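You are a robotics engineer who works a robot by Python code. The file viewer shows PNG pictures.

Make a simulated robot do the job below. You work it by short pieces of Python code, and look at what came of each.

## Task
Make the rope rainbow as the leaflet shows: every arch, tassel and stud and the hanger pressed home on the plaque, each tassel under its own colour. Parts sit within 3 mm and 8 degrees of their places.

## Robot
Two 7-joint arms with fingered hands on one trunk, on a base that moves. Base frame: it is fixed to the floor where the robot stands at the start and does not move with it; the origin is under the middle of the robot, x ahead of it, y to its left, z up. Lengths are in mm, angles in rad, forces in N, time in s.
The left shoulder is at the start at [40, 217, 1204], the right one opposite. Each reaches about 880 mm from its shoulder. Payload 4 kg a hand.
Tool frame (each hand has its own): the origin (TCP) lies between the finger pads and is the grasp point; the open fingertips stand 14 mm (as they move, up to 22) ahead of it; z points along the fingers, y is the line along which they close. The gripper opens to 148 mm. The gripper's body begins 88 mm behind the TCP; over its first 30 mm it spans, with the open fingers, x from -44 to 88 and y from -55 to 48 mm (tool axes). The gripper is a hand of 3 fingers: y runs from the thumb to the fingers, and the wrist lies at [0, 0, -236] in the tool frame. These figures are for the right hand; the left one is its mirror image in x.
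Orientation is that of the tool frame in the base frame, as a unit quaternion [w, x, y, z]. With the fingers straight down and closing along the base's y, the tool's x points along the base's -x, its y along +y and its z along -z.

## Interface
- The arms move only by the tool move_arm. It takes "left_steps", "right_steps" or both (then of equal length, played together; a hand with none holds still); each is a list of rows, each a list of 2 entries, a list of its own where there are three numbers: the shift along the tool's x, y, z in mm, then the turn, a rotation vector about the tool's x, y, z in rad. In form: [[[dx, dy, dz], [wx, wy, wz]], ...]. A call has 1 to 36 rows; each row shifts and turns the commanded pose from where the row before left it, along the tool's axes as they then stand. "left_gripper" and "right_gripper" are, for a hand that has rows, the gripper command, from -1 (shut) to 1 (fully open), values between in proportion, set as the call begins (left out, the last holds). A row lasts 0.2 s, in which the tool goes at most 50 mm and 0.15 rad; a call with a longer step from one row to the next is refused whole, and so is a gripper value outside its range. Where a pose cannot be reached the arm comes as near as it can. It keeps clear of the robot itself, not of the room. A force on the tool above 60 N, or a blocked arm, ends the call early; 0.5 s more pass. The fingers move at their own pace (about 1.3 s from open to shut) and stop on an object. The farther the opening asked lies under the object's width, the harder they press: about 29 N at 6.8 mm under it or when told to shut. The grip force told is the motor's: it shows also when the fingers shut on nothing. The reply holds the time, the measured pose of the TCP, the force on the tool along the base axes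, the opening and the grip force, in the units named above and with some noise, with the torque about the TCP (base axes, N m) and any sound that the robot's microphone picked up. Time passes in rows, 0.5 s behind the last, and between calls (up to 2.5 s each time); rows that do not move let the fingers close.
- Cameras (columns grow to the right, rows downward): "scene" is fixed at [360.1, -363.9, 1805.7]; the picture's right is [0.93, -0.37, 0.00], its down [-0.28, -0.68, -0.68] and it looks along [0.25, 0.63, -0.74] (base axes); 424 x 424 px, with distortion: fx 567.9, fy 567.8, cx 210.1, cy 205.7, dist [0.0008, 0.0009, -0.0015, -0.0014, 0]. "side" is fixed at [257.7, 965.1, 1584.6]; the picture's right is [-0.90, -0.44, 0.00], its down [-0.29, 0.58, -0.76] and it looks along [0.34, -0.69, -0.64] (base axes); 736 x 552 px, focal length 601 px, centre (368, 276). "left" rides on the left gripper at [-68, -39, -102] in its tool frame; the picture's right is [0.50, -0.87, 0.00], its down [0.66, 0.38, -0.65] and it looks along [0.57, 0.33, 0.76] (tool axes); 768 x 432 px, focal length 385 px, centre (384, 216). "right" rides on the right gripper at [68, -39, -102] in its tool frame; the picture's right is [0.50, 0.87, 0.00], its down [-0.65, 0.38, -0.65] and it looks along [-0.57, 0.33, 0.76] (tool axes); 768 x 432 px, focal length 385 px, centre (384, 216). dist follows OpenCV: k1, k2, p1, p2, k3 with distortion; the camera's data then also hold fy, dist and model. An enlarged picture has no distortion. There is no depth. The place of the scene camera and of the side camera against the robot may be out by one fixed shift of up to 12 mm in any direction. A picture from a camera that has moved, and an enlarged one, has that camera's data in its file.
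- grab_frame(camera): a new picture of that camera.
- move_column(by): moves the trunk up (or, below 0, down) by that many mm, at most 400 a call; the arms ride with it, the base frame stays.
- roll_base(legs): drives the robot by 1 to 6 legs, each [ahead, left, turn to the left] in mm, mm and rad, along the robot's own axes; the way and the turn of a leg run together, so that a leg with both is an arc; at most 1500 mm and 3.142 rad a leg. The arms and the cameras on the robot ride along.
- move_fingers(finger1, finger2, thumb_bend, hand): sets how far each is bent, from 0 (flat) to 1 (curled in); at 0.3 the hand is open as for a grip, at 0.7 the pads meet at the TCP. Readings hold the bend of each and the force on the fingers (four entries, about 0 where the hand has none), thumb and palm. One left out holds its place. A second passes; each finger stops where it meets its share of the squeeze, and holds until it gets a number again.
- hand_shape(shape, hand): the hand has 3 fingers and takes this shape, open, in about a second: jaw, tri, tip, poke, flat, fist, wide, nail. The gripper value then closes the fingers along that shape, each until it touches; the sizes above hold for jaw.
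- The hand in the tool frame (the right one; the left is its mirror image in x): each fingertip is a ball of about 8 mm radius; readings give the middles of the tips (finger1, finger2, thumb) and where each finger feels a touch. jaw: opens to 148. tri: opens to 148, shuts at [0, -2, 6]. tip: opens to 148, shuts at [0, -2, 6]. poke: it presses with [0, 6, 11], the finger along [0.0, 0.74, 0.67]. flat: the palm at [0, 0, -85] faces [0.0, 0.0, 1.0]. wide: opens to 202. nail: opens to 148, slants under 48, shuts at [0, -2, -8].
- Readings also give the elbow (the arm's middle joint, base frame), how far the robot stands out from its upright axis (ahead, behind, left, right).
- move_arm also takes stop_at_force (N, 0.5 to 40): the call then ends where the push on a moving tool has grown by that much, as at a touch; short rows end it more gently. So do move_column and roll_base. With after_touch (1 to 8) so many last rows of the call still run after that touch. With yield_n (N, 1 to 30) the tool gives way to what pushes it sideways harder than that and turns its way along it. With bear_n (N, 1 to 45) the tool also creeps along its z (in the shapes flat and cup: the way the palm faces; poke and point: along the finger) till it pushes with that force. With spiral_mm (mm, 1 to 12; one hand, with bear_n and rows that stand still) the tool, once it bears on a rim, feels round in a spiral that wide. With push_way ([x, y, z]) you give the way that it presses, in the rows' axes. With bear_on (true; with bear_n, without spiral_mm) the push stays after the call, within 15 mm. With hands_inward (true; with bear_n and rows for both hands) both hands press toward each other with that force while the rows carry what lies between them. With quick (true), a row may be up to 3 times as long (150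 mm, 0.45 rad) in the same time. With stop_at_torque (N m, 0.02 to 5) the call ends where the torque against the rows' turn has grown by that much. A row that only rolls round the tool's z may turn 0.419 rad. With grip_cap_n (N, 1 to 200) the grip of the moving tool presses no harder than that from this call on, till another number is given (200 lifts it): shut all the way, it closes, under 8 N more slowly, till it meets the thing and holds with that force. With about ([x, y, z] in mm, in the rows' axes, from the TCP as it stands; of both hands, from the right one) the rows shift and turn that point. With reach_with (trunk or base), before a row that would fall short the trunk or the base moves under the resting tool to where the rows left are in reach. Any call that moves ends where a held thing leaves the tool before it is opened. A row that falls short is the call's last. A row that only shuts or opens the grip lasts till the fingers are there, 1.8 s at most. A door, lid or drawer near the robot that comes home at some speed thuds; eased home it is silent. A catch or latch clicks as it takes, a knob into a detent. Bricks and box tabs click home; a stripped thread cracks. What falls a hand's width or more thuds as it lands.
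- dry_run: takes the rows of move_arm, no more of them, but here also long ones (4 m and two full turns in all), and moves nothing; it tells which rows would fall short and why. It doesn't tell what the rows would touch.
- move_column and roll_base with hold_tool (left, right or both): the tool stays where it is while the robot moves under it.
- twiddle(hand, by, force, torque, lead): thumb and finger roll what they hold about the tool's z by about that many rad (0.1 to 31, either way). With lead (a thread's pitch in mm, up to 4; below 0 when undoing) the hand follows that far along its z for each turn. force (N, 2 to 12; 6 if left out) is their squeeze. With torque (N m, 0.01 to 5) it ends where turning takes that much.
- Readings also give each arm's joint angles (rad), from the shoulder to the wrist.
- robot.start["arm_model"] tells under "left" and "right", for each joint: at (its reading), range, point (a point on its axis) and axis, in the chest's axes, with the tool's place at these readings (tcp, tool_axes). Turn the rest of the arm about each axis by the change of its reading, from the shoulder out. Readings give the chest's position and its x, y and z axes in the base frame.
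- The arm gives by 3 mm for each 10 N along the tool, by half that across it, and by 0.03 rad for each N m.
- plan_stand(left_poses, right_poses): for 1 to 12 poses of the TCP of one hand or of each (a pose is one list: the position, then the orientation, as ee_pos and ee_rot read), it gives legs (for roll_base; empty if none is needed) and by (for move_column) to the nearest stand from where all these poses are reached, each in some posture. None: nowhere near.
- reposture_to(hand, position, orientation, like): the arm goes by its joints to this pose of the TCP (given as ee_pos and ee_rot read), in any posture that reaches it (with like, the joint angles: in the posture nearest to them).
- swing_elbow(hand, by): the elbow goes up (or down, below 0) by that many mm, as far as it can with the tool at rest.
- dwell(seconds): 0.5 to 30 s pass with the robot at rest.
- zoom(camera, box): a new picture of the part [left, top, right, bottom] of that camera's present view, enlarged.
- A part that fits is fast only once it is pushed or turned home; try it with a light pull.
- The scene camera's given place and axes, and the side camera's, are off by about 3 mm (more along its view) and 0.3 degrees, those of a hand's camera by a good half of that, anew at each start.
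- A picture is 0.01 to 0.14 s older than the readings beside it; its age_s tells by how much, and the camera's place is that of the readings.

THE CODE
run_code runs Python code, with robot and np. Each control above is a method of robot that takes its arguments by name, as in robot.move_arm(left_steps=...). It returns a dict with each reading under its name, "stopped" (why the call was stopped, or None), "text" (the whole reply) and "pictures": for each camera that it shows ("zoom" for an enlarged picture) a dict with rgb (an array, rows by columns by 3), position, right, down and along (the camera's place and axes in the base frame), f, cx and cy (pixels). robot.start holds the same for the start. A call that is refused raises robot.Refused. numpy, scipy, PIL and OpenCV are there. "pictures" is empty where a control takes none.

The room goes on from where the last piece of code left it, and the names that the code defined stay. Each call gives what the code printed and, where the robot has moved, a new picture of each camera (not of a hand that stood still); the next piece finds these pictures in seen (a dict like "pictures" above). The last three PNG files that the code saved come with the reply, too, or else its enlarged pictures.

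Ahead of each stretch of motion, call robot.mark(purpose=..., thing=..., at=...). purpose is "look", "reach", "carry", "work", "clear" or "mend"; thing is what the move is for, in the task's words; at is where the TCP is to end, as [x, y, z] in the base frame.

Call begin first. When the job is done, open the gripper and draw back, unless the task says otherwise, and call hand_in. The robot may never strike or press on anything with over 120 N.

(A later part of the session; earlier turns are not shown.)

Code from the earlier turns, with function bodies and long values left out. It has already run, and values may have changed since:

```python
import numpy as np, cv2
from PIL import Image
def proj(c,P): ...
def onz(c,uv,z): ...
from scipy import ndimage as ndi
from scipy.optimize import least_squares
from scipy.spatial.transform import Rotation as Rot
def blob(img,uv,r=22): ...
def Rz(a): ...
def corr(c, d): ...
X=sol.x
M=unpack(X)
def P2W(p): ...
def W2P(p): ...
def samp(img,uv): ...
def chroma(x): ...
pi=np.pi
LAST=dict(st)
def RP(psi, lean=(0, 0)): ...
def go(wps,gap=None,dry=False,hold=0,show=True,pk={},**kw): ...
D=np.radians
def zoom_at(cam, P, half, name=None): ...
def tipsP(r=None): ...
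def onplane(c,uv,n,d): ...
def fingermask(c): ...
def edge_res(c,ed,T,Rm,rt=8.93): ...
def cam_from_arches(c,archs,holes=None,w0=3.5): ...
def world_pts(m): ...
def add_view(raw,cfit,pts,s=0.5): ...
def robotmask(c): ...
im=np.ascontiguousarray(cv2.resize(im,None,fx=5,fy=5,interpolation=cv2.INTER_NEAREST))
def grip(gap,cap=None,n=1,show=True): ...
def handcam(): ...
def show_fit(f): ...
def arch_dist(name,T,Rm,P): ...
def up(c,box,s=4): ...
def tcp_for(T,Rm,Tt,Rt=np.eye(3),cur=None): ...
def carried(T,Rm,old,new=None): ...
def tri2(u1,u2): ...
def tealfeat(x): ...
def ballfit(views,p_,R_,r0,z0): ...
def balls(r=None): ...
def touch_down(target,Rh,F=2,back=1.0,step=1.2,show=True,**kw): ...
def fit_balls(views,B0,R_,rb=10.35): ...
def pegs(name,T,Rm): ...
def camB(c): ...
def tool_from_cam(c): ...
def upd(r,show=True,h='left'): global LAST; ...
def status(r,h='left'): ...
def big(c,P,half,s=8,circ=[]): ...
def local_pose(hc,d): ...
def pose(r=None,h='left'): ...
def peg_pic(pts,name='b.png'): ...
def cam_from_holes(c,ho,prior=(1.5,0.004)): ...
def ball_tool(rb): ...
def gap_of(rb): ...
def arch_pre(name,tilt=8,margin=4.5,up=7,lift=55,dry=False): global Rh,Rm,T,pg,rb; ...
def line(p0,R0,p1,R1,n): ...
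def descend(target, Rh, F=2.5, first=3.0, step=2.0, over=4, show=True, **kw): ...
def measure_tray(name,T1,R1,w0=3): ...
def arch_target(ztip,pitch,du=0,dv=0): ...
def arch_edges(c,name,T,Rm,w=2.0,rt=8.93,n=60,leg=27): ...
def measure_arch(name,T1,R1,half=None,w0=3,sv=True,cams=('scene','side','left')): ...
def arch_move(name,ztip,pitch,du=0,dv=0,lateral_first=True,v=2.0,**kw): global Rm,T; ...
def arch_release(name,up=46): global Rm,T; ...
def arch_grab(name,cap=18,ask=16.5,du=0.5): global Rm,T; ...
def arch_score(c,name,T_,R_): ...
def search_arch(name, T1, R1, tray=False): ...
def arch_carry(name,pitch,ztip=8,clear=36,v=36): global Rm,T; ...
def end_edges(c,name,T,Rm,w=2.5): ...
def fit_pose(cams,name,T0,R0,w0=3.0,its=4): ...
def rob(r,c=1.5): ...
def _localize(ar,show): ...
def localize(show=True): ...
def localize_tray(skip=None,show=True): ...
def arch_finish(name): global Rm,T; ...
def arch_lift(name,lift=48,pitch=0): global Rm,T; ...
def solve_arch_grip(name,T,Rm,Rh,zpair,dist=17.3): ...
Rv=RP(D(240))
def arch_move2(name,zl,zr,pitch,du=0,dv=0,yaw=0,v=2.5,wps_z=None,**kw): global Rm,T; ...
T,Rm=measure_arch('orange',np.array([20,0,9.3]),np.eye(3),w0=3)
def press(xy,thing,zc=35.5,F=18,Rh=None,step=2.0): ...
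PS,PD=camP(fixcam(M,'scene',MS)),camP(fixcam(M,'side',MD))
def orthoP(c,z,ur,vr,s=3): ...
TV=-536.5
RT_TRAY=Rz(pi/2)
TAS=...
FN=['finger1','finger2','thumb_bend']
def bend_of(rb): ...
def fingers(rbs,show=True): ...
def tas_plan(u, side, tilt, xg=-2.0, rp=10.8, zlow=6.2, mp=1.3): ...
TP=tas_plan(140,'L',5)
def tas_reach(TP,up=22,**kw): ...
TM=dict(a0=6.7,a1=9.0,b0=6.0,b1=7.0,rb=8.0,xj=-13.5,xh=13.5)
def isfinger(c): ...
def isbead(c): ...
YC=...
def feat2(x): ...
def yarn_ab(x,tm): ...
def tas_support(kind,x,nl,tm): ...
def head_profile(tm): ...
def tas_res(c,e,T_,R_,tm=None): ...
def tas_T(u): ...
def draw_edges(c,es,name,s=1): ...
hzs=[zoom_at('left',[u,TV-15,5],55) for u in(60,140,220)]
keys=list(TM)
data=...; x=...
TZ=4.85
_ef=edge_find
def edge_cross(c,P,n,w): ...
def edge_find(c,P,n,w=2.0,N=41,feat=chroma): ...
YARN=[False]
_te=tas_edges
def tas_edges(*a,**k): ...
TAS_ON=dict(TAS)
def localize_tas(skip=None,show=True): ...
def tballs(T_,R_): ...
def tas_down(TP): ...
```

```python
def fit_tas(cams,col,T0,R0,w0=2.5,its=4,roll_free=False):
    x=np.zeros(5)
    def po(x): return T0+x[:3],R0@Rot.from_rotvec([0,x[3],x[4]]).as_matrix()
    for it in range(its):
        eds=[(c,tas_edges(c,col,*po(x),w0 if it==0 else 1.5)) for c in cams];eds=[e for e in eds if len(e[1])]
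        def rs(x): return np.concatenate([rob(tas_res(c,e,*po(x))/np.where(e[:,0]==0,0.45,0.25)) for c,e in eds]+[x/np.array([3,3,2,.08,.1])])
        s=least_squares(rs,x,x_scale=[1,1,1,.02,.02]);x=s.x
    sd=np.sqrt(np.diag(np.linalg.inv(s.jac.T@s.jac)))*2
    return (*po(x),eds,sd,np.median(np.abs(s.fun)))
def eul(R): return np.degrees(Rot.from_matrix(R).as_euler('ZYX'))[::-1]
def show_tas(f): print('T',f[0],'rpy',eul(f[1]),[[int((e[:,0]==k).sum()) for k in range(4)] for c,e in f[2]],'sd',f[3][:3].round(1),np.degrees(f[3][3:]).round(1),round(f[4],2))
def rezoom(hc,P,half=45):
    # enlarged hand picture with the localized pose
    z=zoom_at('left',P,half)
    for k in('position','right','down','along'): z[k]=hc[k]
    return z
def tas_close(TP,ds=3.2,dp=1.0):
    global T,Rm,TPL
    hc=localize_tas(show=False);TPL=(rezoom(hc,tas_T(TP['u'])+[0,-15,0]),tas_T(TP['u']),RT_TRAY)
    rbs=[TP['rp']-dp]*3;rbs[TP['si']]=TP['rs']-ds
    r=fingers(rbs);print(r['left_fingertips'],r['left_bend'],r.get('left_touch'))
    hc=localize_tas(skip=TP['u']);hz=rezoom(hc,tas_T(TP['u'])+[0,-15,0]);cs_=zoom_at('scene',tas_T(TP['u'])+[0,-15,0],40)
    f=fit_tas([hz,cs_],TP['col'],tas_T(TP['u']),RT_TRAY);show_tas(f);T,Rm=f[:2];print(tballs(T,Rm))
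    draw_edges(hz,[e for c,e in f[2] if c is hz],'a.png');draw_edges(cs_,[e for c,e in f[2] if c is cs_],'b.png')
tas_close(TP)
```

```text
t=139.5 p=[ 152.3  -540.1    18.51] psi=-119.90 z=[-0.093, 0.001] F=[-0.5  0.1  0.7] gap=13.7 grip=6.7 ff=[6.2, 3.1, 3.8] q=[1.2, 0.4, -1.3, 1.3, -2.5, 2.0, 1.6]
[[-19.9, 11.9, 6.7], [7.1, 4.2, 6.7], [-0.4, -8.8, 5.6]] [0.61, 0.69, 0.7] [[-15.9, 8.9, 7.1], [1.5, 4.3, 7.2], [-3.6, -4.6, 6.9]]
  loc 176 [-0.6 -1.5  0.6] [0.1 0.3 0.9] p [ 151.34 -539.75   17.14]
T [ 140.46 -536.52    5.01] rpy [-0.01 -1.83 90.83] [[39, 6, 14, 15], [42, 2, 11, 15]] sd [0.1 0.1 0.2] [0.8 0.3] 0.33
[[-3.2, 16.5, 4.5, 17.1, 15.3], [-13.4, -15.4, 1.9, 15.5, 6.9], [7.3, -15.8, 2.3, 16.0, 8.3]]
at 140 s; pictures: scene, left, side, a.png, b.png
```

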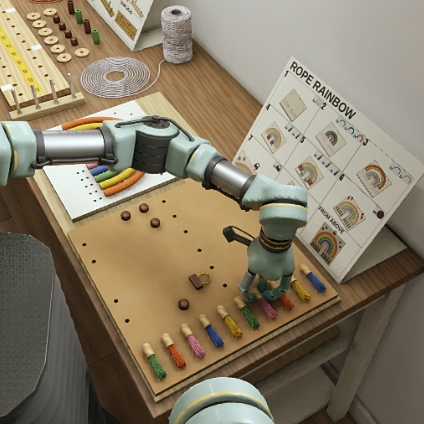

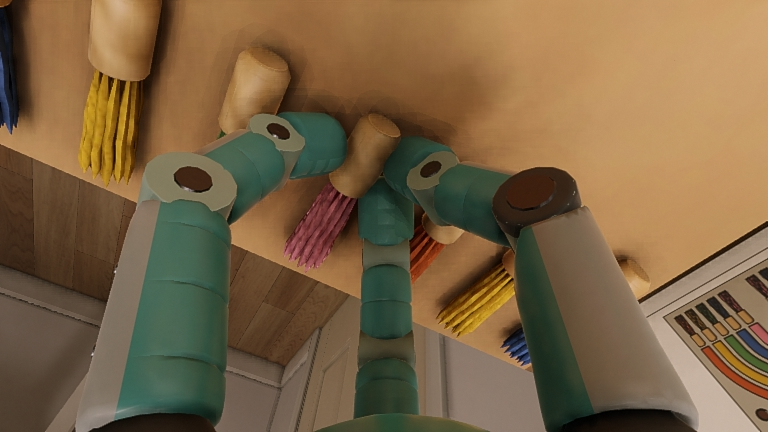

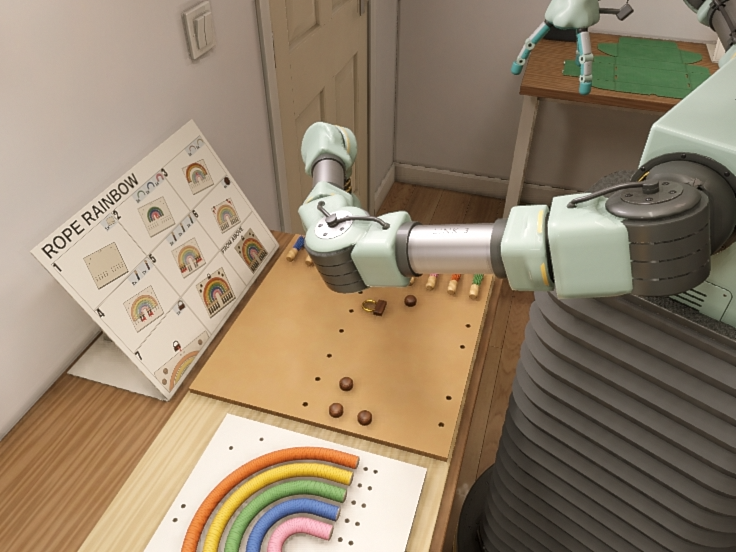

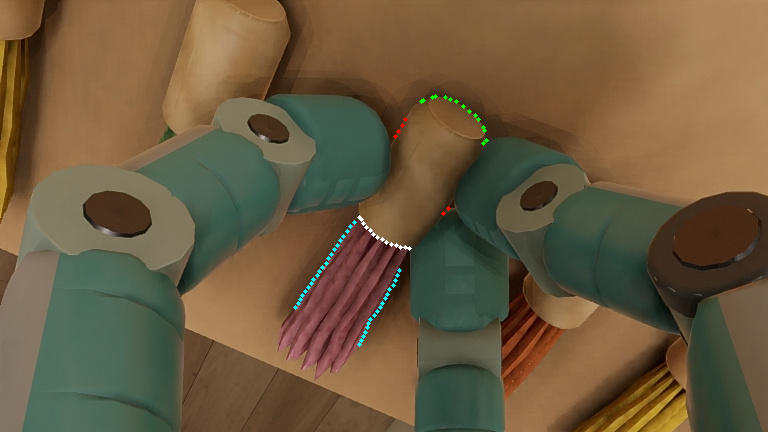

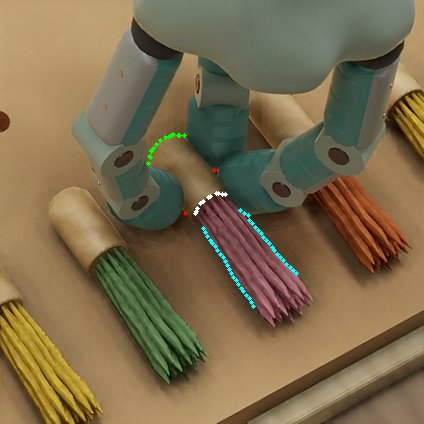

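```python
PEGZ=-17.3
def tpegs(T_,R_): return T_+np.array([[7,0,PEGZ],[-7,0,PEGZ]])@R_.T
def tas_target(v,ztip,roll=0,du=0,dv=0,pitch=0):
    Rt=Rot.from_euler('ZYX',[0,D(pitch),D(roll)]).as_matrix()
    return np.array([-29+du,v+dv,ztip])-Rt@[0,0,PEGZ],Rt
def yarn_tex(c,T_,R_,ph,xs):
    PH,XS=np.meshgrid(ph,xs);a_,b_=yarn_ab(XS,TM);a_=a_-0.5;b_=b_-0.5
    P=T_+np.stack([XS,a_*np.cos(PH),b_*np.sin(PH)],-1)@R_.T;v=samp(c['rgb'],proj(c,P))
    g=np.log(v.max(-1)+8);g=ndi.gaussian_filter(g,(1,0.8))-ndi.gaussian_filter(g,(3,9));return g,v
def tas_roll(c,col,T_,R_,show=True):
    c0,T0,R0=TPL;vl=(c0['position']-T0)@R0;pc=np.arctan2(vl[2],vl[1]);ph=pc+D(np.arange(-52,52.1,1.0));xs=np.arange(-17,-54,-0.6)
    g0,v0=yarn_tex(c0,T0,R0,ph,xs);m0=ndi.binary_erosion(~isfinger(v0.reshape(-1,3)).reshape(g0.shape),iterations=4,border_value=1)
    sc=[];ds=np.arange(-22,22.1,0.5)
    for d_ in ds:
        g,v=yarn_tex(c,T_,R_@Rot.from_rotvec([D(d_),0,0]).as_matrix(),ph,xs);m=m0&ndi.binary_erosion(~isfinger(v.reshape(-1,3)).reshape(g.shape),iterations=4,border_value=1)
        sc.append(np.corrcoef(g0[m],g[m])[0,1])
    k=int(np.argmax(sc))
    if show: print('  roll change',ds[k],'ncc',round(sc[k],2))
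    return R_@Rot.from_rotvec([D(ds[k]),0,0]).as_matrix() if sc[k]>0.45 else R_
def measure_tas(col,T1,R1,w0=3,pics=True):
    hc=localize();hz=rezoom(hc,T1+R1@[-15,0,0]);cs_=zoom_at('scene',T1+R1@[-12,0,-5],40)
    cams=[hz,cs_]
    if T1[1]<-20: cams.append(zoom_at('side',T1+R1@[-12,0,-5],40))
    f=fit_tas(cams,col,T1,R1,w0=w0);f=fit_tas(cams,col,f[0],f[1],w0=2,its=2);T_,R_=f[:2];R_=tas_roll(hz,col,T_,R_)
    show_tas((T_,R_)+f[2:]);print('  vs expected',T_-T1,eul(R_@R1.T),'\n  pegs',tpegs(T_,R_).round(1).tolist(),'grip',tballs(T_,R_))
    if pics:
        ims=[]
        for c_ in cams:
            im=draw_edges(c_,[e for c,e in f[2] if c is c_],None,1);cc=dict(c_);cc['rgb']=im
            h=int(32*c_['f']/((T_-c_['position'])@c_['along']));s_=max(1,int(round(300/h)))
            b_=big(cc,T_+R_@[-6,0,-6],h,s_,[(P,2.0,(255,0,255)) for P in tpegs(T_,R_)]);ims.append(cv2.resize(b_,(560,560)))
        Image.fromarray(np.hstack(ims)).save('a.png')
    return T_,R_
def tas_carry(TP,v,roll=0,ztip=6):
    global T,Rm
    old=pose();Tt,Rt_=tas_target(v,ztip,roll);pt,Rt=tcp_for(T,Rm,Tt,Rt_)
    robot.mark(purpose='carry',thing=TP['col']+' tassel',at=P2W(pt-[0,0,ztip+4]).tolist())
    wps=[(old[0]+[0,0,13],old[1],7),(old[0]+[0,6,42],old[1],22),(pt+[-4,-6,34],Rt),(pt,Rt,12)]
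    pk=dict(v=45,acc=9,vend=3,vstart=3,blend=14)
    r=go(wps,dry=True,pk=pk)
    if 'every row is in reach' not in r['text']: return
    r=go(wps,pk=pk);TAS_ON.pop(TP['u'],None)
    localize(False);T1,R1=carried(T,Rm,old);T,Rm=measure_tas(TP['col'],T1,R1,w0=4)
Rm=tas_roll(rezoom(localize_tas(skip=140),tas_T(140)+[0,-15,0]),'pink',T,Rm)
tas_carry(TP,30)
ca=zoom_at('scene',[140,TV,-3],30,'b.png')
```

```text
loc 174 [-0.6 -1.5  0.6] [0.1 0.4 0.9] p [ 151.34 -539.75   17.13]
  roll change 2.0 ncc 0.8
22 every row is in reach
left fingertips at the last pose, as now bent (base frame): [[431.0, 725.0, 869.0], [428.0, 697.0, 868.0], [442.0, 699.0, 869.0]]
t=145.2 p=[-31.8   18.38  31.05] psi=149.45 z=[-0.025, 0.053] F=[-0.8  0.1  0.8] gap=13.3 grip=6.0 ff=[5.1, 3.1, 3.8] q=[1.0, 2.0, -1.6, 2.1, -2.0, 1.2, -0.3]
  loc 7 98 [-0.8  0.2  0.8] [-1.7 -0.1  0.3] p [-32.95  18.75  30.71]
  roll change 0.0 ncc 0.77
T [-29.98  28.93  17.43] rpy [-0.28 -0.76  0.01] [[40, 6, 14, 14], [27, 1, 0, 0]] sd [0.3 0.2 0.5] [0.7 0.3] 0.33
  vs expected [-0.   -0.18 -0.65] [ 0.01 -0.56 -0.36] 
  pegs [[-22.7, 28.8, 0.2], [-36.7, 28.8, 0.0]] grip [[-3.2, 16.8, 4.6, 17.4, 15.4], [-13.3, -15.3, 3.2, 15.6, 11.7], [7.4, -15.5, 3.4, 15.9, 12.5]]
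at 145 s; pictures: scene, left, side, a.png, b.png
```

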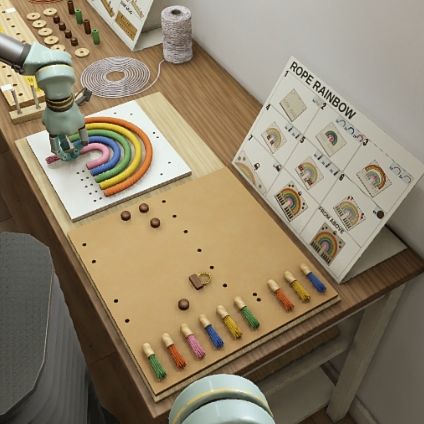

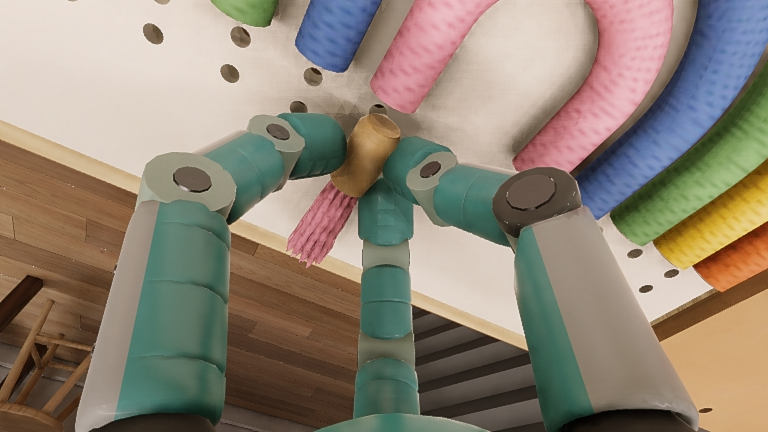

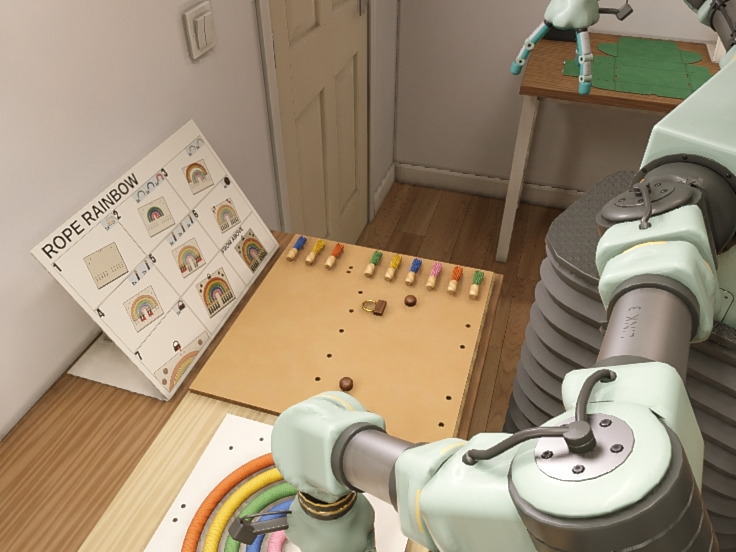

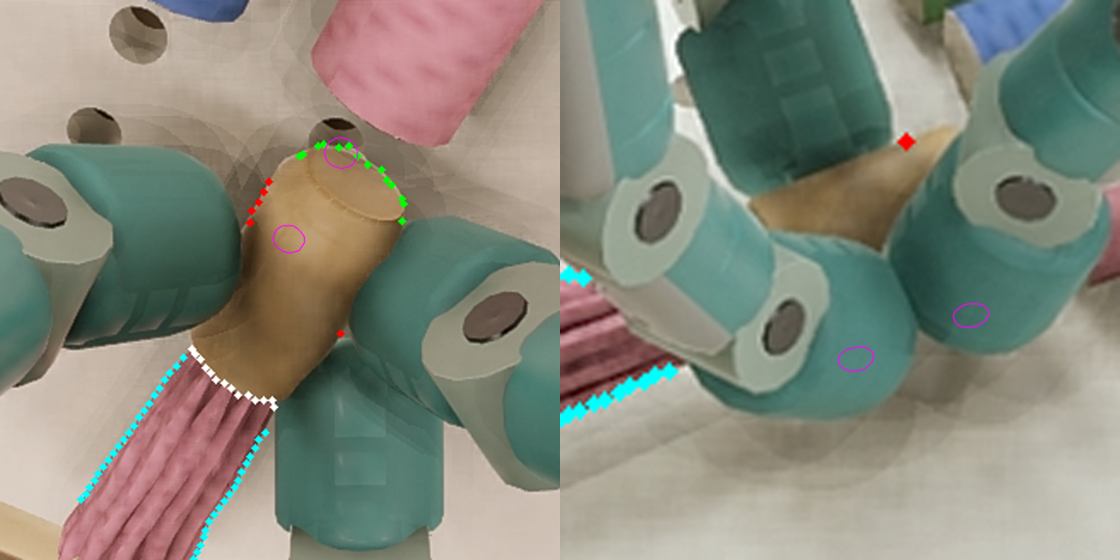

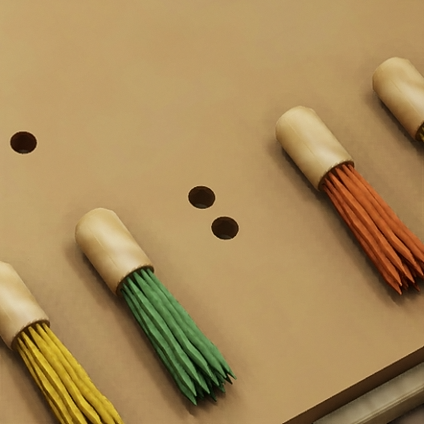

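```python
for uv in[(202,197),(225,228)]:
    u_,A=blob(ca['rgb'],uv,16);print(onz(ca,u_,-3.5))
cb=zoom_at('side',[140,TV,-3],30)
for v_ in(-529.5,-543.5):
    u_,A=blob(cb['rgb'],proj(cb,[140,v_,-3.5]),17);print(onz(cb,u_,-3.5))
```

```text
[ 140.31 -529.93   -3.5 ]
[ 140.3 -544.    -3.5]
[ 140.21 -530.35   -3.5 ]
[ 140.22 -544.3    -3.5 ]
at 145 s; pictures: 808_zoom.png
```

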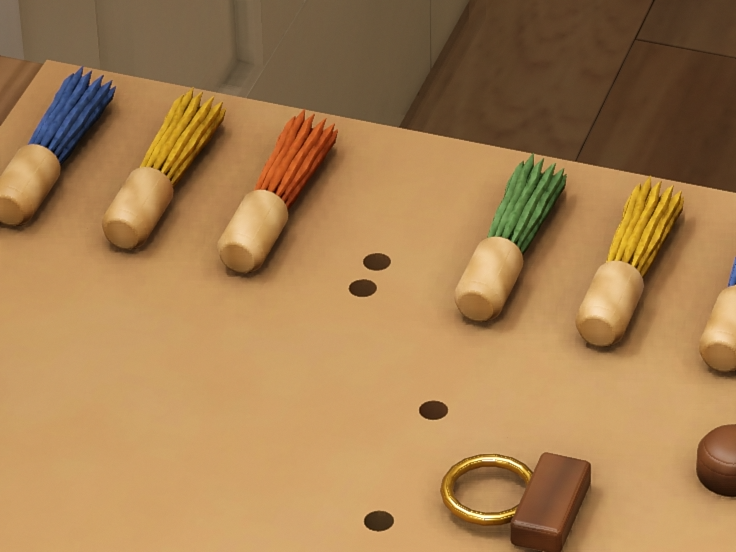

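```python
PEGX=-0.6
def tpegs(T_,R_): return T_+np.array([[7+PEGX,0,PEGZ],[-7+PEGX,0,PEGZ]])@R_.T
def tas_target(v,ztip,roll=0,du=0,dv=0,pitch=0):
    Rt=Rot.from_euler('ZYX',[0,D(pitch),D(roll)]).as_matrix()
    return np.array([-29+du,v+dv,ztip])-Rt@[PEGX,0,PEGZ],Rt
def tas_move(TP,v,ztip,roll=0,du=0,dv=0,vel=2.0,F=None,**kw):
    global T,Rm
    old=pose();Tt,Rt_=tas_target(v,ztip,roll,du,dv);pt,Rt=tcp_for(T,Rm,Tt,Rt_);wps=[(pt,Rt)]
    z0=tpegs(T,Rm)[:,2].mean();zm=min(z0-0.3,max(0.5,ztip))
    if zm-ztip>1: wps=[(pt+[0,0,zm-ztip],Rt)]+wps
    print('move',pt-old[0],np.degrees(Rot.from_matrix(Rt@old[1].T).as_rotvec()))
    if F: kw['stop_at_force']=F
    r=go(wps,pk=dict(v=vel,w=0.03,acc=5,vend=2,vstart=1.5,blend=0.3),**kw)
    localize(False);T1,R1=carried(T,Rm,old);T,Rm=measure_tas(TP['col'],T1,R1)
tas_move(TP,30,-5,vel=1.5,F=4)
```

```text
move [ 1.75  1.01 -5.14] [ 0.28  0.76 -0.01]
t=146.8 p=[-32.67  18.83  30.22] psi=149.41 z=[-0.043, 0.064] F=[0.6 0.7 2.5] gap=13.2 grip=7.7 ff=[6.1, 3.5, 4.4] q=[1.0, 2.0, -1.6, 2.0, -2.0, 1.2, -0.3]
   >> stopped in row 5 (left hand): the force on the tool changed by as much as was asked; the commanded pose now lies on the row's line, as far along as the tool got
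  loc 7 97 [-0.9 -0.8  0.6] [-1.9  0.7  0.7] p [-33.07  19.58  29.47]
  roll change 1.0 ncc 0.82
T [-30.21  29.77  16.99] rpy [ 1.27 -0.13 -0.28] [[40, 5, 14, 13], [27, 2, 0, 1]] sd [0.2 0.1 0.3] [0.5 0.3] 0.34
  vs expected [ 0.13 -0.11  0.76] [ 1.   -0.39 -0.26] 
  pegs [[-23.8, 30.1, -0.3], [-37.8, 30.2, -0.3]] grip [[-3.4, 16.9, 3.6, 17.3, 12.0], [-13.3, -15.1, 2.8, 15.4, 10.4], [5.9, -15.5, 2.7, 15.7, 9.8]]
at 147 s; pictures: scene, side, a.png
```

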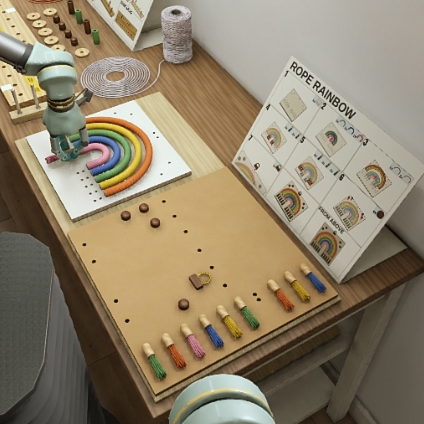

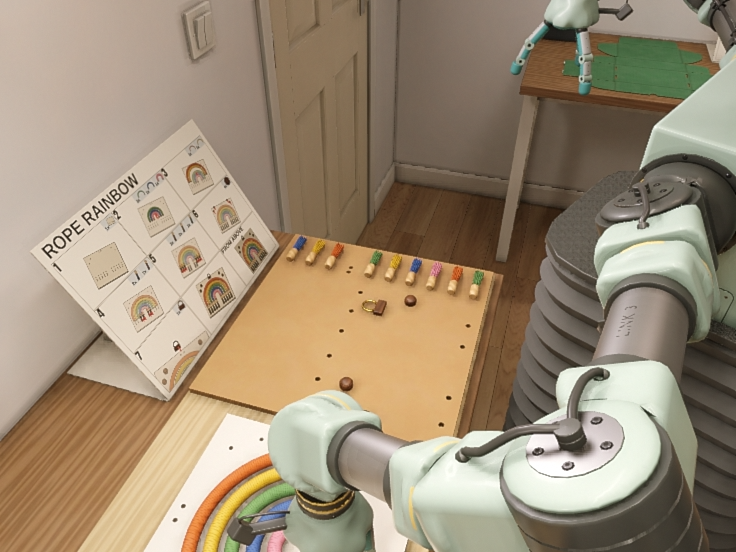

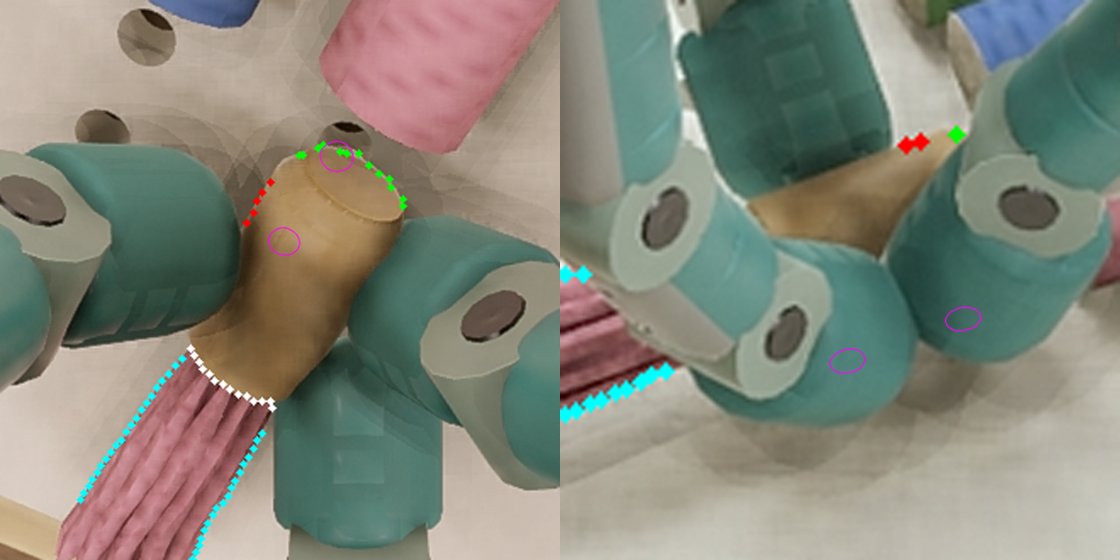

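```python
old=pose();p,R=old
r=go([(p+[2.2,-0.1,0.2],R),(p+[2.4,-0.1,-2.5],R)],pk=dict(v=1.0,acc=5,vend=1,vstart=1,blend=0.3),hold=2)
localize(False);T1,R1=carried(T,Rm,old);T,Rm=measure_tas('pink',T1,R1)
```

```text
t=148.8 p=[-28.98  18.43  28.31] psi=149.46 z=[-0.041, 0.064] F=[-0.  -0.1  3.7] gap=13.4 grip=5.6 ff=[5.5, 2.5, 3.9] q=[1.0, 1.9, -1.6, 2.0, -2.0, 1.2, -0.3]
  loc 5 110 [-1.8 -0.1  0.7] [-2.5  0.8  0.5] p [-30.42  19.63  28.02]
  roll change 1.5 ncc 0.8
T [-26.86  29.14  16.37] rpy [2.77 2.31 1.07] [[40, 7, 14, 13], [23, 2, 0, 1]] sd [0.3 0.1 0.3] [0.6 0.3] 0.33
  vs expected [ 0.68 -0.67  0.83] [1.53 2.51 1.3 ] 
  pegs [[-21.2, 30.1, -1.2], [-35.2, 29.8, -0.6]] grip [[-2.5, 16.7, 2.7, 16.9, 9.1], [-14.0, -15.1, 3.2, 15.5, 11.8], [6.5, -15.4, 2.1, 15.6, 7.8]]
at 149 s; pictures: scene, side, a.png
```

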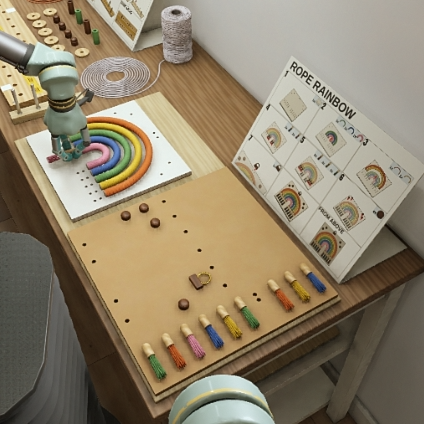

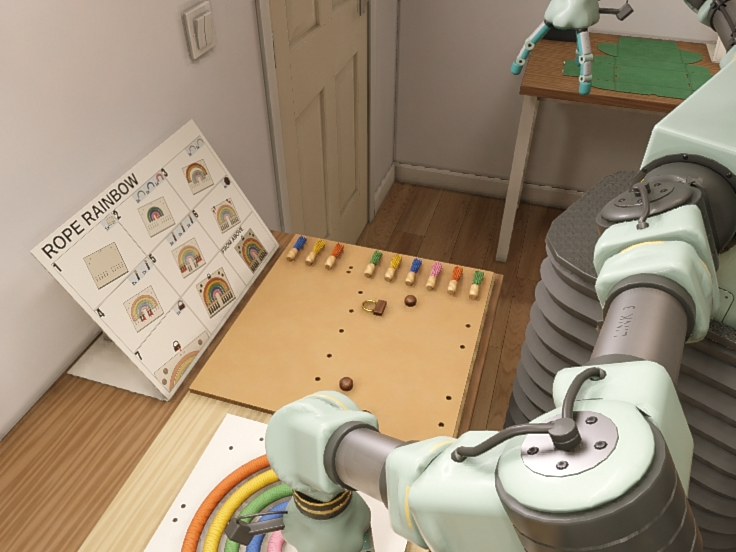

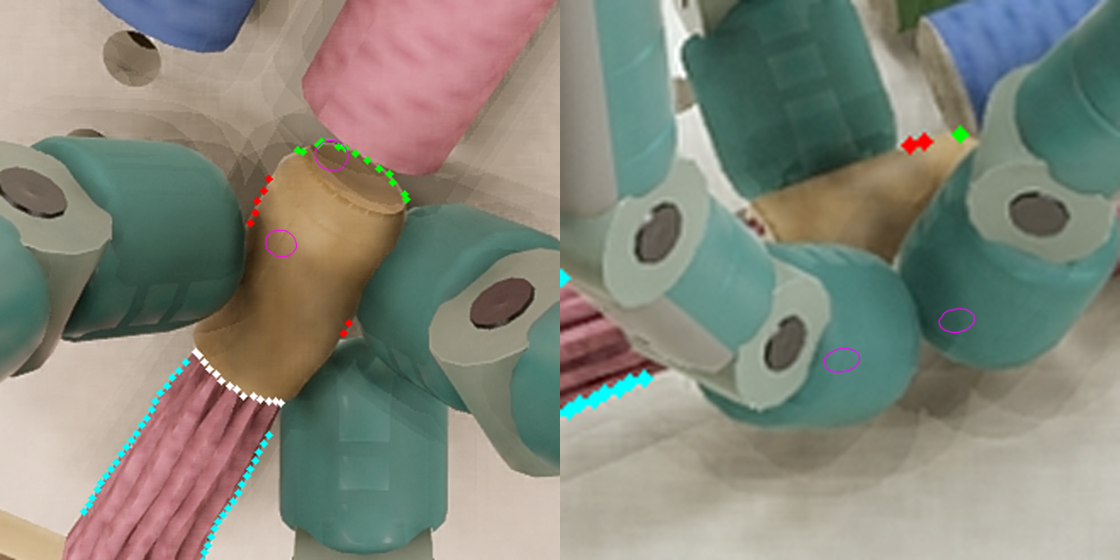

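```python
def hand_only(c,col,T_,R_):
    f=fit_tas([c],col,T_,R_,w0=1.5,its=2);return f
f0=hand_only(TPL[0],'pink',TPL[1],TPL[2]);show_tas(f0)
hc=localize();hz=rezoom(hc,T+Rm@[-15,0,0]);f1=hand_only(hz,'pink',T,Rm);show_tas(f1)
keep=TPL;TPL=(keep[0],f0[0],f0[1]);R2=tas_roll(hz,'pink',f1[0],f1[1]);print(eul(R2),tpegs(f1[0],R2))
ph=np.arctan2(*((keep[0]['position']-keep[1])@keep[2])[[2,1]])+D(np.arange(-75,75.1,1.0));xs=np.arange(-14,-62,-0.2)
a_=yarn_tex(keep[0],f0[0],f0[1],ph,xs)[1];b_=yarn_tex(hz,f1[0],R2,ph,xs)[1]
im=np.hstack([a_*255/np.percentile(a_,99),b_*255/np.percentile(b_,99)]).clip(0,255).astype(np.uint8)
Image.fromarray(cv2.resize(im,None,fx=3,fy=2)).save('a.png')
zoom_at('scene',[-35,30,5],25,'b.png');print(LAST['text'][:700])
```

```text
T [ 139.27 -536.64    4.5 ] rpy [ 0.    0.6  90.79] [[42, 13, 13, 15]] sd [0.2 0.7 1.2] [3.7 0.5] 0.25
  loc 6 110 [-1.9 -0.1  0.7] [-2.4  1.   0.5] p [-30.42  19.64  28.01]
T [-27.92  28.84  14.71] rpy [2.74 5.22 0.6 ] [[40, 6, 15, 14]] sd [0.7 0.3 1.1] [3.8 0.9] 0.34
  roll change -2.5 ncc 0.88
[0.24 5.22 0.6 ] [[-23.12  28.96  -3.1 ]
 [-37.07  28.82  -1.83]]
Traceback (most recent call last):
  File "code90", line 8, in <module>
    a_=yarn_tex(keep[0],f0[0],f0[1],ph,xs)[1];b_=yarn_tex(hz,f1[0],R2,ph,xs)[1]
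       ~~~~~~~~^^^^^^^^^^^^^^^^^^^^^^^^^^^
  File "code86", line 9, in yarn_tex
    P=T_+np.stack([XS,a_*np.cos(PH),b_*np.sin(PH)],-1)@R_.T;v=samp(c['rgb'],proj(c,P))
                                                              ~~~~^^^^^^^^^^^^^^^^^^^^
  File "code13", line 7, in samp
    return cv2.remap(img,uv[...,0],uv[...,1],cv2.INTER_LINEAR).reshape(*sh,-1).astype(float)
           ~~~~~~~~~^^^^^^^^^^^^^^^^^^^^^^^^^^^^^^^^^^^^^^^^^^
cv2.error: OpenCV(4.12.0) /io/opencv/modules/imgproc/src/imgwarp.cpp:1713: error: (-215:Assertion failed) dst.cols < SHRT_MAX && dst.rows < SHRT_MAX && src.cols < SHRT_MAX && src.rows < SHRT_MAX in function 'remap'
at 149 s; pictures: 829_zoom.png
```

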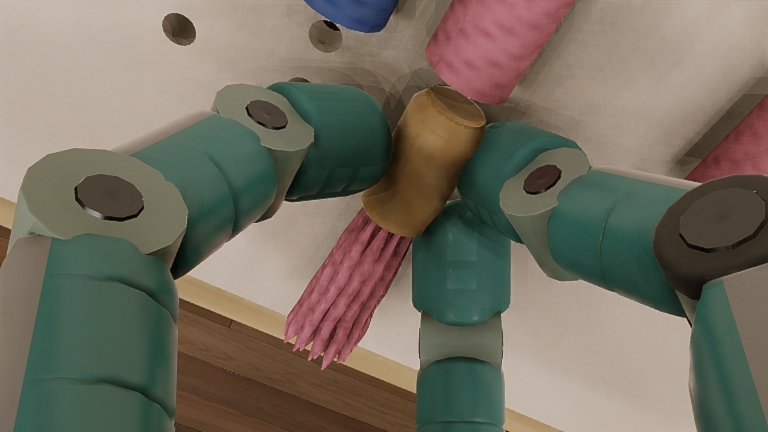

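```python
Rm=Rm@Rot.from_rotvec([D(-2.5),0,0]).as_matrix()
old=pose();p,R=old
r=go([(p+[-0.7,1.1,0.5],R),(p+[-0.7,1.1,-2.0],R)],pk=dict(v=0.8,acc=5,vend=1,vstart=0.8,blend=0.2),hold=2)
localize(False);T1,R1=carried(T,Rm,old);T,Rm=measure_tas('pink',T1,R1)
```

```text
t=150.3 p=[-30.78  21.27  26.5 ] psi=149.43 z=[-0.042, 0.063] F=[-0.6 -0.7  1.2] gap=13.3 grip=6.4 ff=[5.6, 2.9, 4.5] q=[1.0, 1.9, -1.6, 2.0, -2.0, 1.2, -0.3]
  loc 5 110 [-0.2 -0.4  0.2] [-2.2  1.   0.9] p [-30.91  21.28  26.27]
  roll change -1.5 ncc 0.91
T [-27.49  30.75  14.2 ] rpy [-1.33  2.72 -0.01] [[40, 6, 14, 14], [25, 2, 0, 1]] sd [0.3 0.1 0.3] [0.6 0.3] 0.34
  vs expected [-0.16 -0.01 -0.42] [-1.55  0.34 -0.96] 
  pegs [[-21.9, 30.3, -3.4], [-35.9, 30.3, -2.7]] grip [[-2.7, 16.4, 4.2, 17.0, 14.5], [-13.3, -16.3, 0.9, 16.3, 3.3], [6.9, -15.4, 1.5, 15.5, 5.6]]
at 150 s; pictures: scene, side, a.png
```

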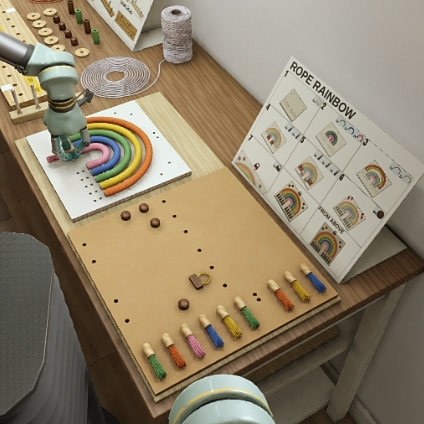

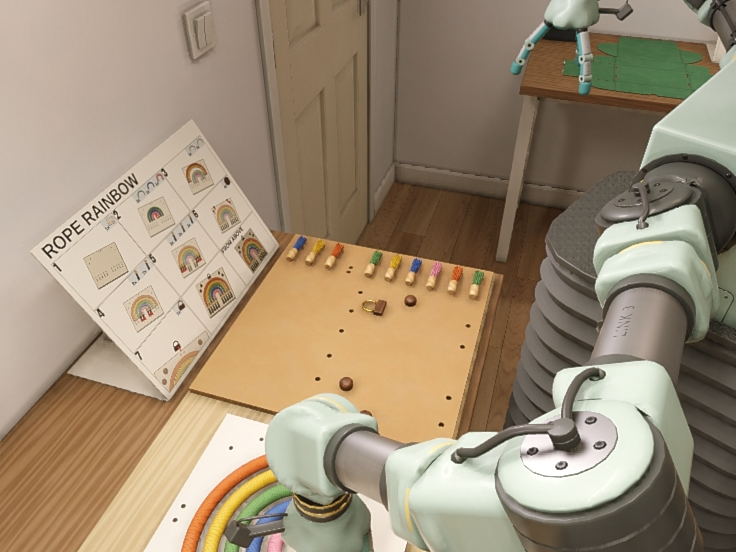

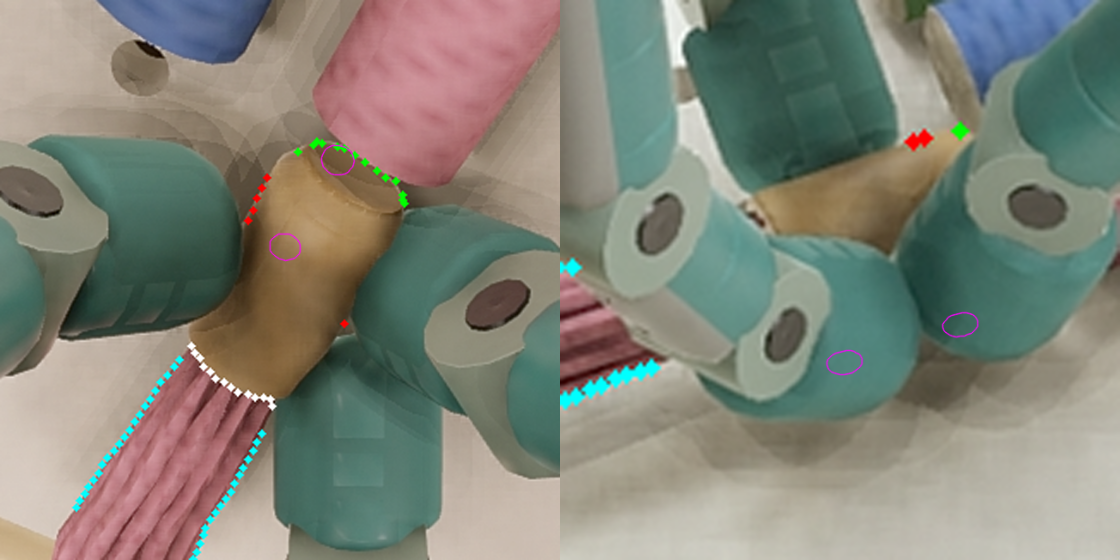

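```python
def tas_release(TP,v,ds=4.0):
    global T,Rm,Rv
    sgv=1 if v>0 else -1;Rv=RP(D(150 if TP['side']=='L' else 90))
    tgt=np.array([-30.5,v-2.3*sgv,42])
    robot.mark(purpose='clear',thing=TP['col']+' tassel',at=P2W(tgt).tolist())
    rbs=[None]*3;rbs[TP['si']]=TP['rs']+ds;fingers(rbs)
    localize(False);T0=T.copy();T0[2]=(T[2]+8.2)/2
    T,Rm=measure_tas(TP['col'],T0,Rm,w0=4)
tas_release(TP,30)
```

```text
t=151.5 p=[-30.43  21.72  26.85] psi=149.43 z=[-0.042, 0.062] F=[-0.3 -0.3  0.5] gap=18.3 grip=0.0 ff=[0.0, 0.0, 0.0] q=[1.0, 1.9, -1.6, 2.0, -2.0, 1.2, -0.3]
  loc 5 113 [-0.5 -1.   0.7] [-1.7  0.8  0.3] p [-30.53  22.18  25.82]
  roll change -11.5 ncc 0.82
T [-28.78  33.2   11.87] rpy [-12.83  -2.86   0.65] [[40, 13, 15, 14], [29, 9, 0, 3]] sd [0.2 0.1 0.2] [0.4 0.3] 0.32
  vs expected [-1.29  2.46  0.67] [-11.54  -5.52   1.21] 
  pegs [[-21.5, 29.4, -4.7], [-35.5, 29.3, -5.4]] grip [[-1.2, 18.7, 10.9, 21.6, 30.4], [-12.7, -18.3, 1.2, 18.3, 3.8], [8.6, -17.3, -0.9, 17.3, -2.9]]
at 152 s; pictures: scene, left, side, a.png
```

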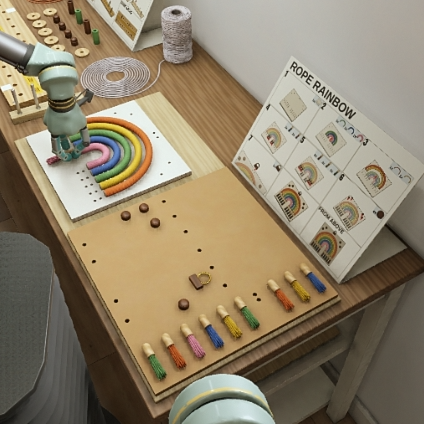

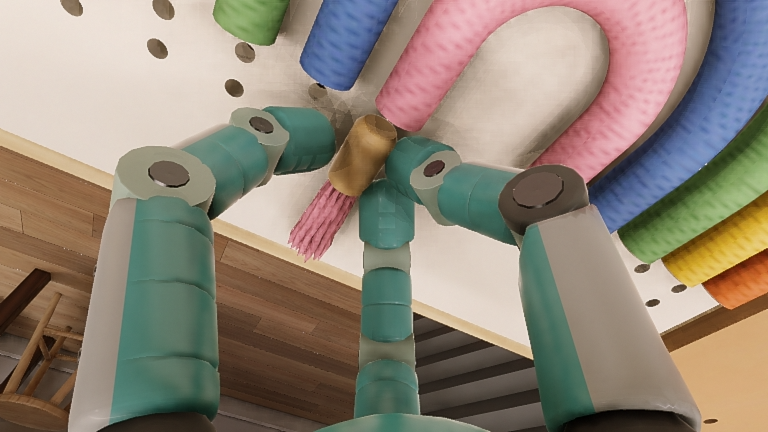

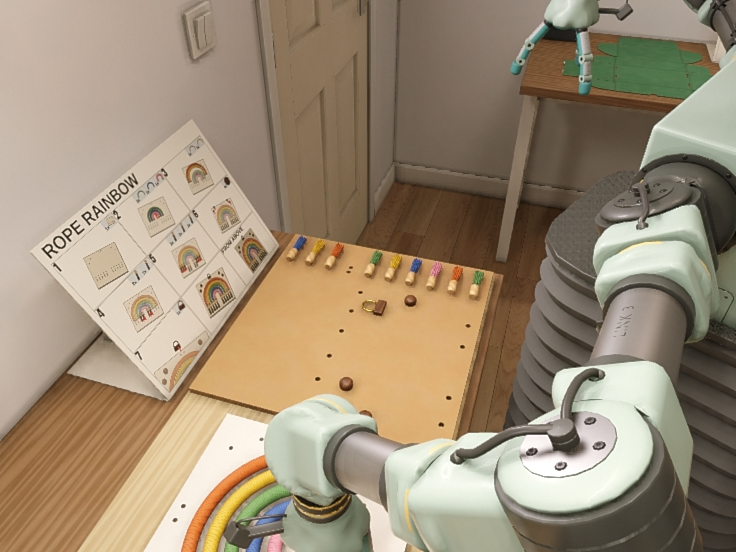

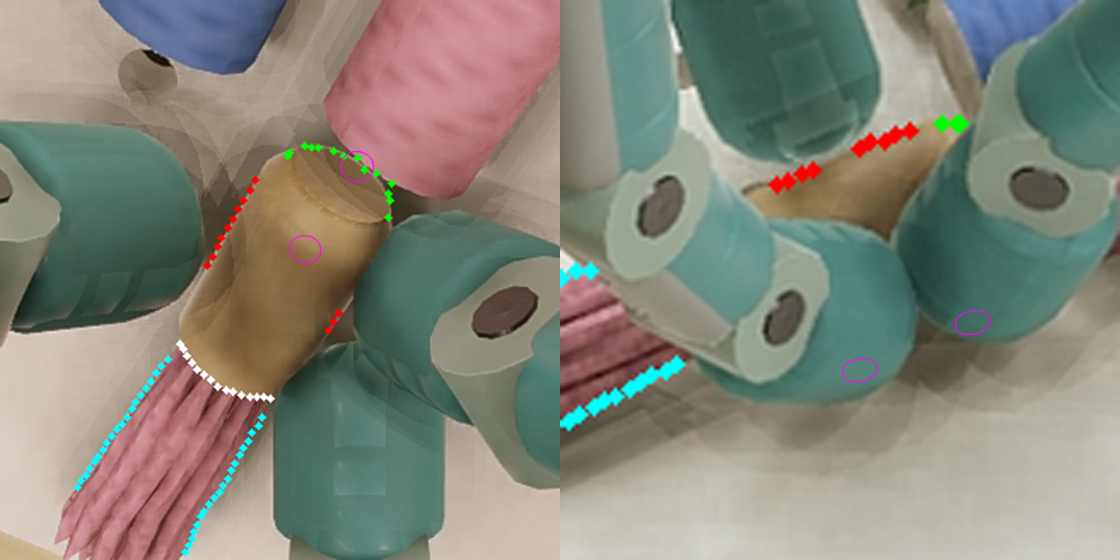

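```python
print(balls())
p,R=pose()
robot.mark(purpose='mend',thing='pink tassel',at=P2W([-30.5,27.7,42]).tolist())
r=go([(p+[0,-7.5,0],R,2.5),(p+[0,-3,9],R),(np.array([-30.5,26,42]),Rv)],pk=dict(v=8,acc=4,vend=3,vstart=2,blend=1))
localize(False);T,Rm=measure_tas('pink',np.array([-28.4,30.5,9.]),Rot.from_rotvec([D(-4),0,0]).as_matrix(),w0=4)
```

```text
[[-30.56  53.81  18.31]
 [-41.57  15.48  16.48]
 [-20.18  16.29  15.29]]
t=153.5 p=[-28.22  24.49  42.08] psi=149.84 z=[0.003, -0.002] F=[-0.1 -0.1  0. ] gap=18.3 grip=0.0 ff=[0.0, 0.0, 0.0] q=[1.1, 2.0, -1.6, 2.0, -1.9, 1.2, -0.4]
  loc 5 117 [-0.8 -0.1  0.4] [-1.  -0.6  0.1] p [-28.93  25.13  41.83]
  roll change 6.0 ncc 0.82
T [-28.68  30.29   7.93] rpy [ 2.   -0.06  0.  ] [[37, 19, 14, 15], [42, 14, 7, 8]] sd [0.1 0.1 0.2] [0.4 0.3] 0.34
  vs expected [-0.28 -0.21 -1.07] [ 6.   -0.06  0.  ] 
  pegs [[-22.3, 30.9, -9.3], [-36.3, 30.9, -9.4]] grip [[-0.1, 26.8, 23.5, 35.6, 41.3], [-10.8, -11.6, 24.9, 27.5, 64.9], [10.6, -10.7, 24.6, 26.8, 66.4]]
at 153 s; pictures: scene, left, side, a.png
```

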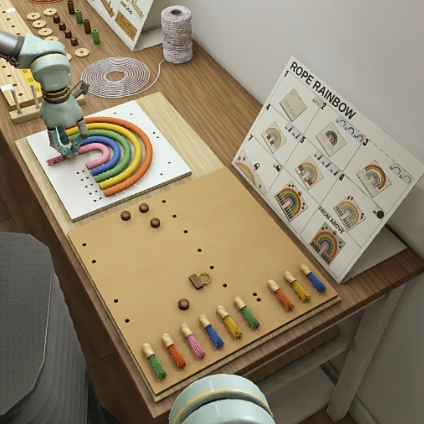

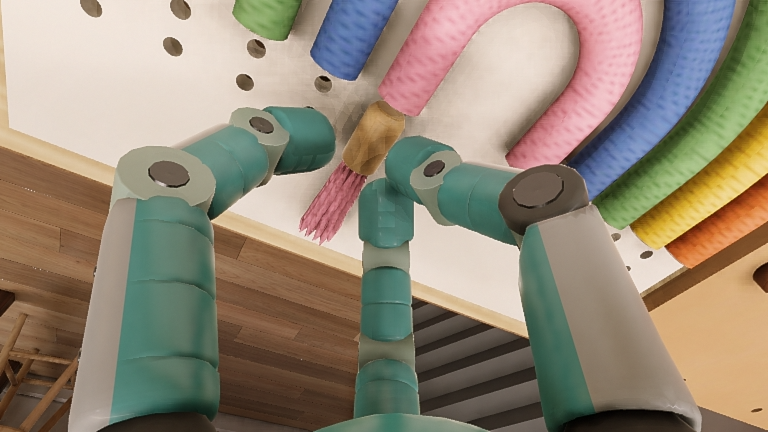

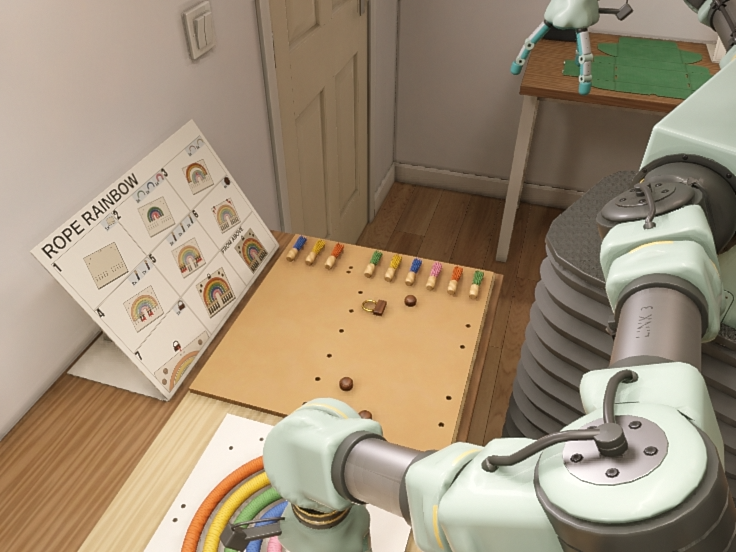

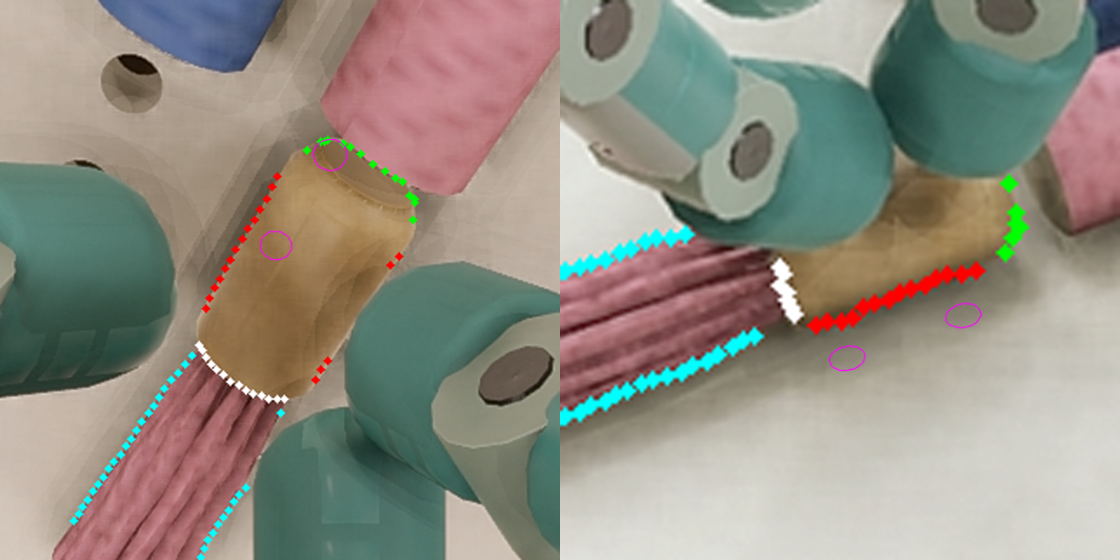

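```python
ok=press((-30.5,27.7),'pink tassel',zc=34);print(ok)
```

```text
t=155.8 p=[-29.54  25.97  35.54] psi=149.86 z=[0.004, -0.002] F=[-0.4 -0.4  3.3] gap=0.0 grip=13.5 ff=[0.0, 0.0, 0.0] q=[1.1, 2.0, -1.6, 2.0, -1.9, 1.2, -0.4]
   >> heard: snap
   >> stopped in row 9 (left hand): the force on the tool changed by as much as was asked; the commanded pose now lies on the row's line, as far along as the tool got
True
at 156 s; pictures: scene, left, side
```

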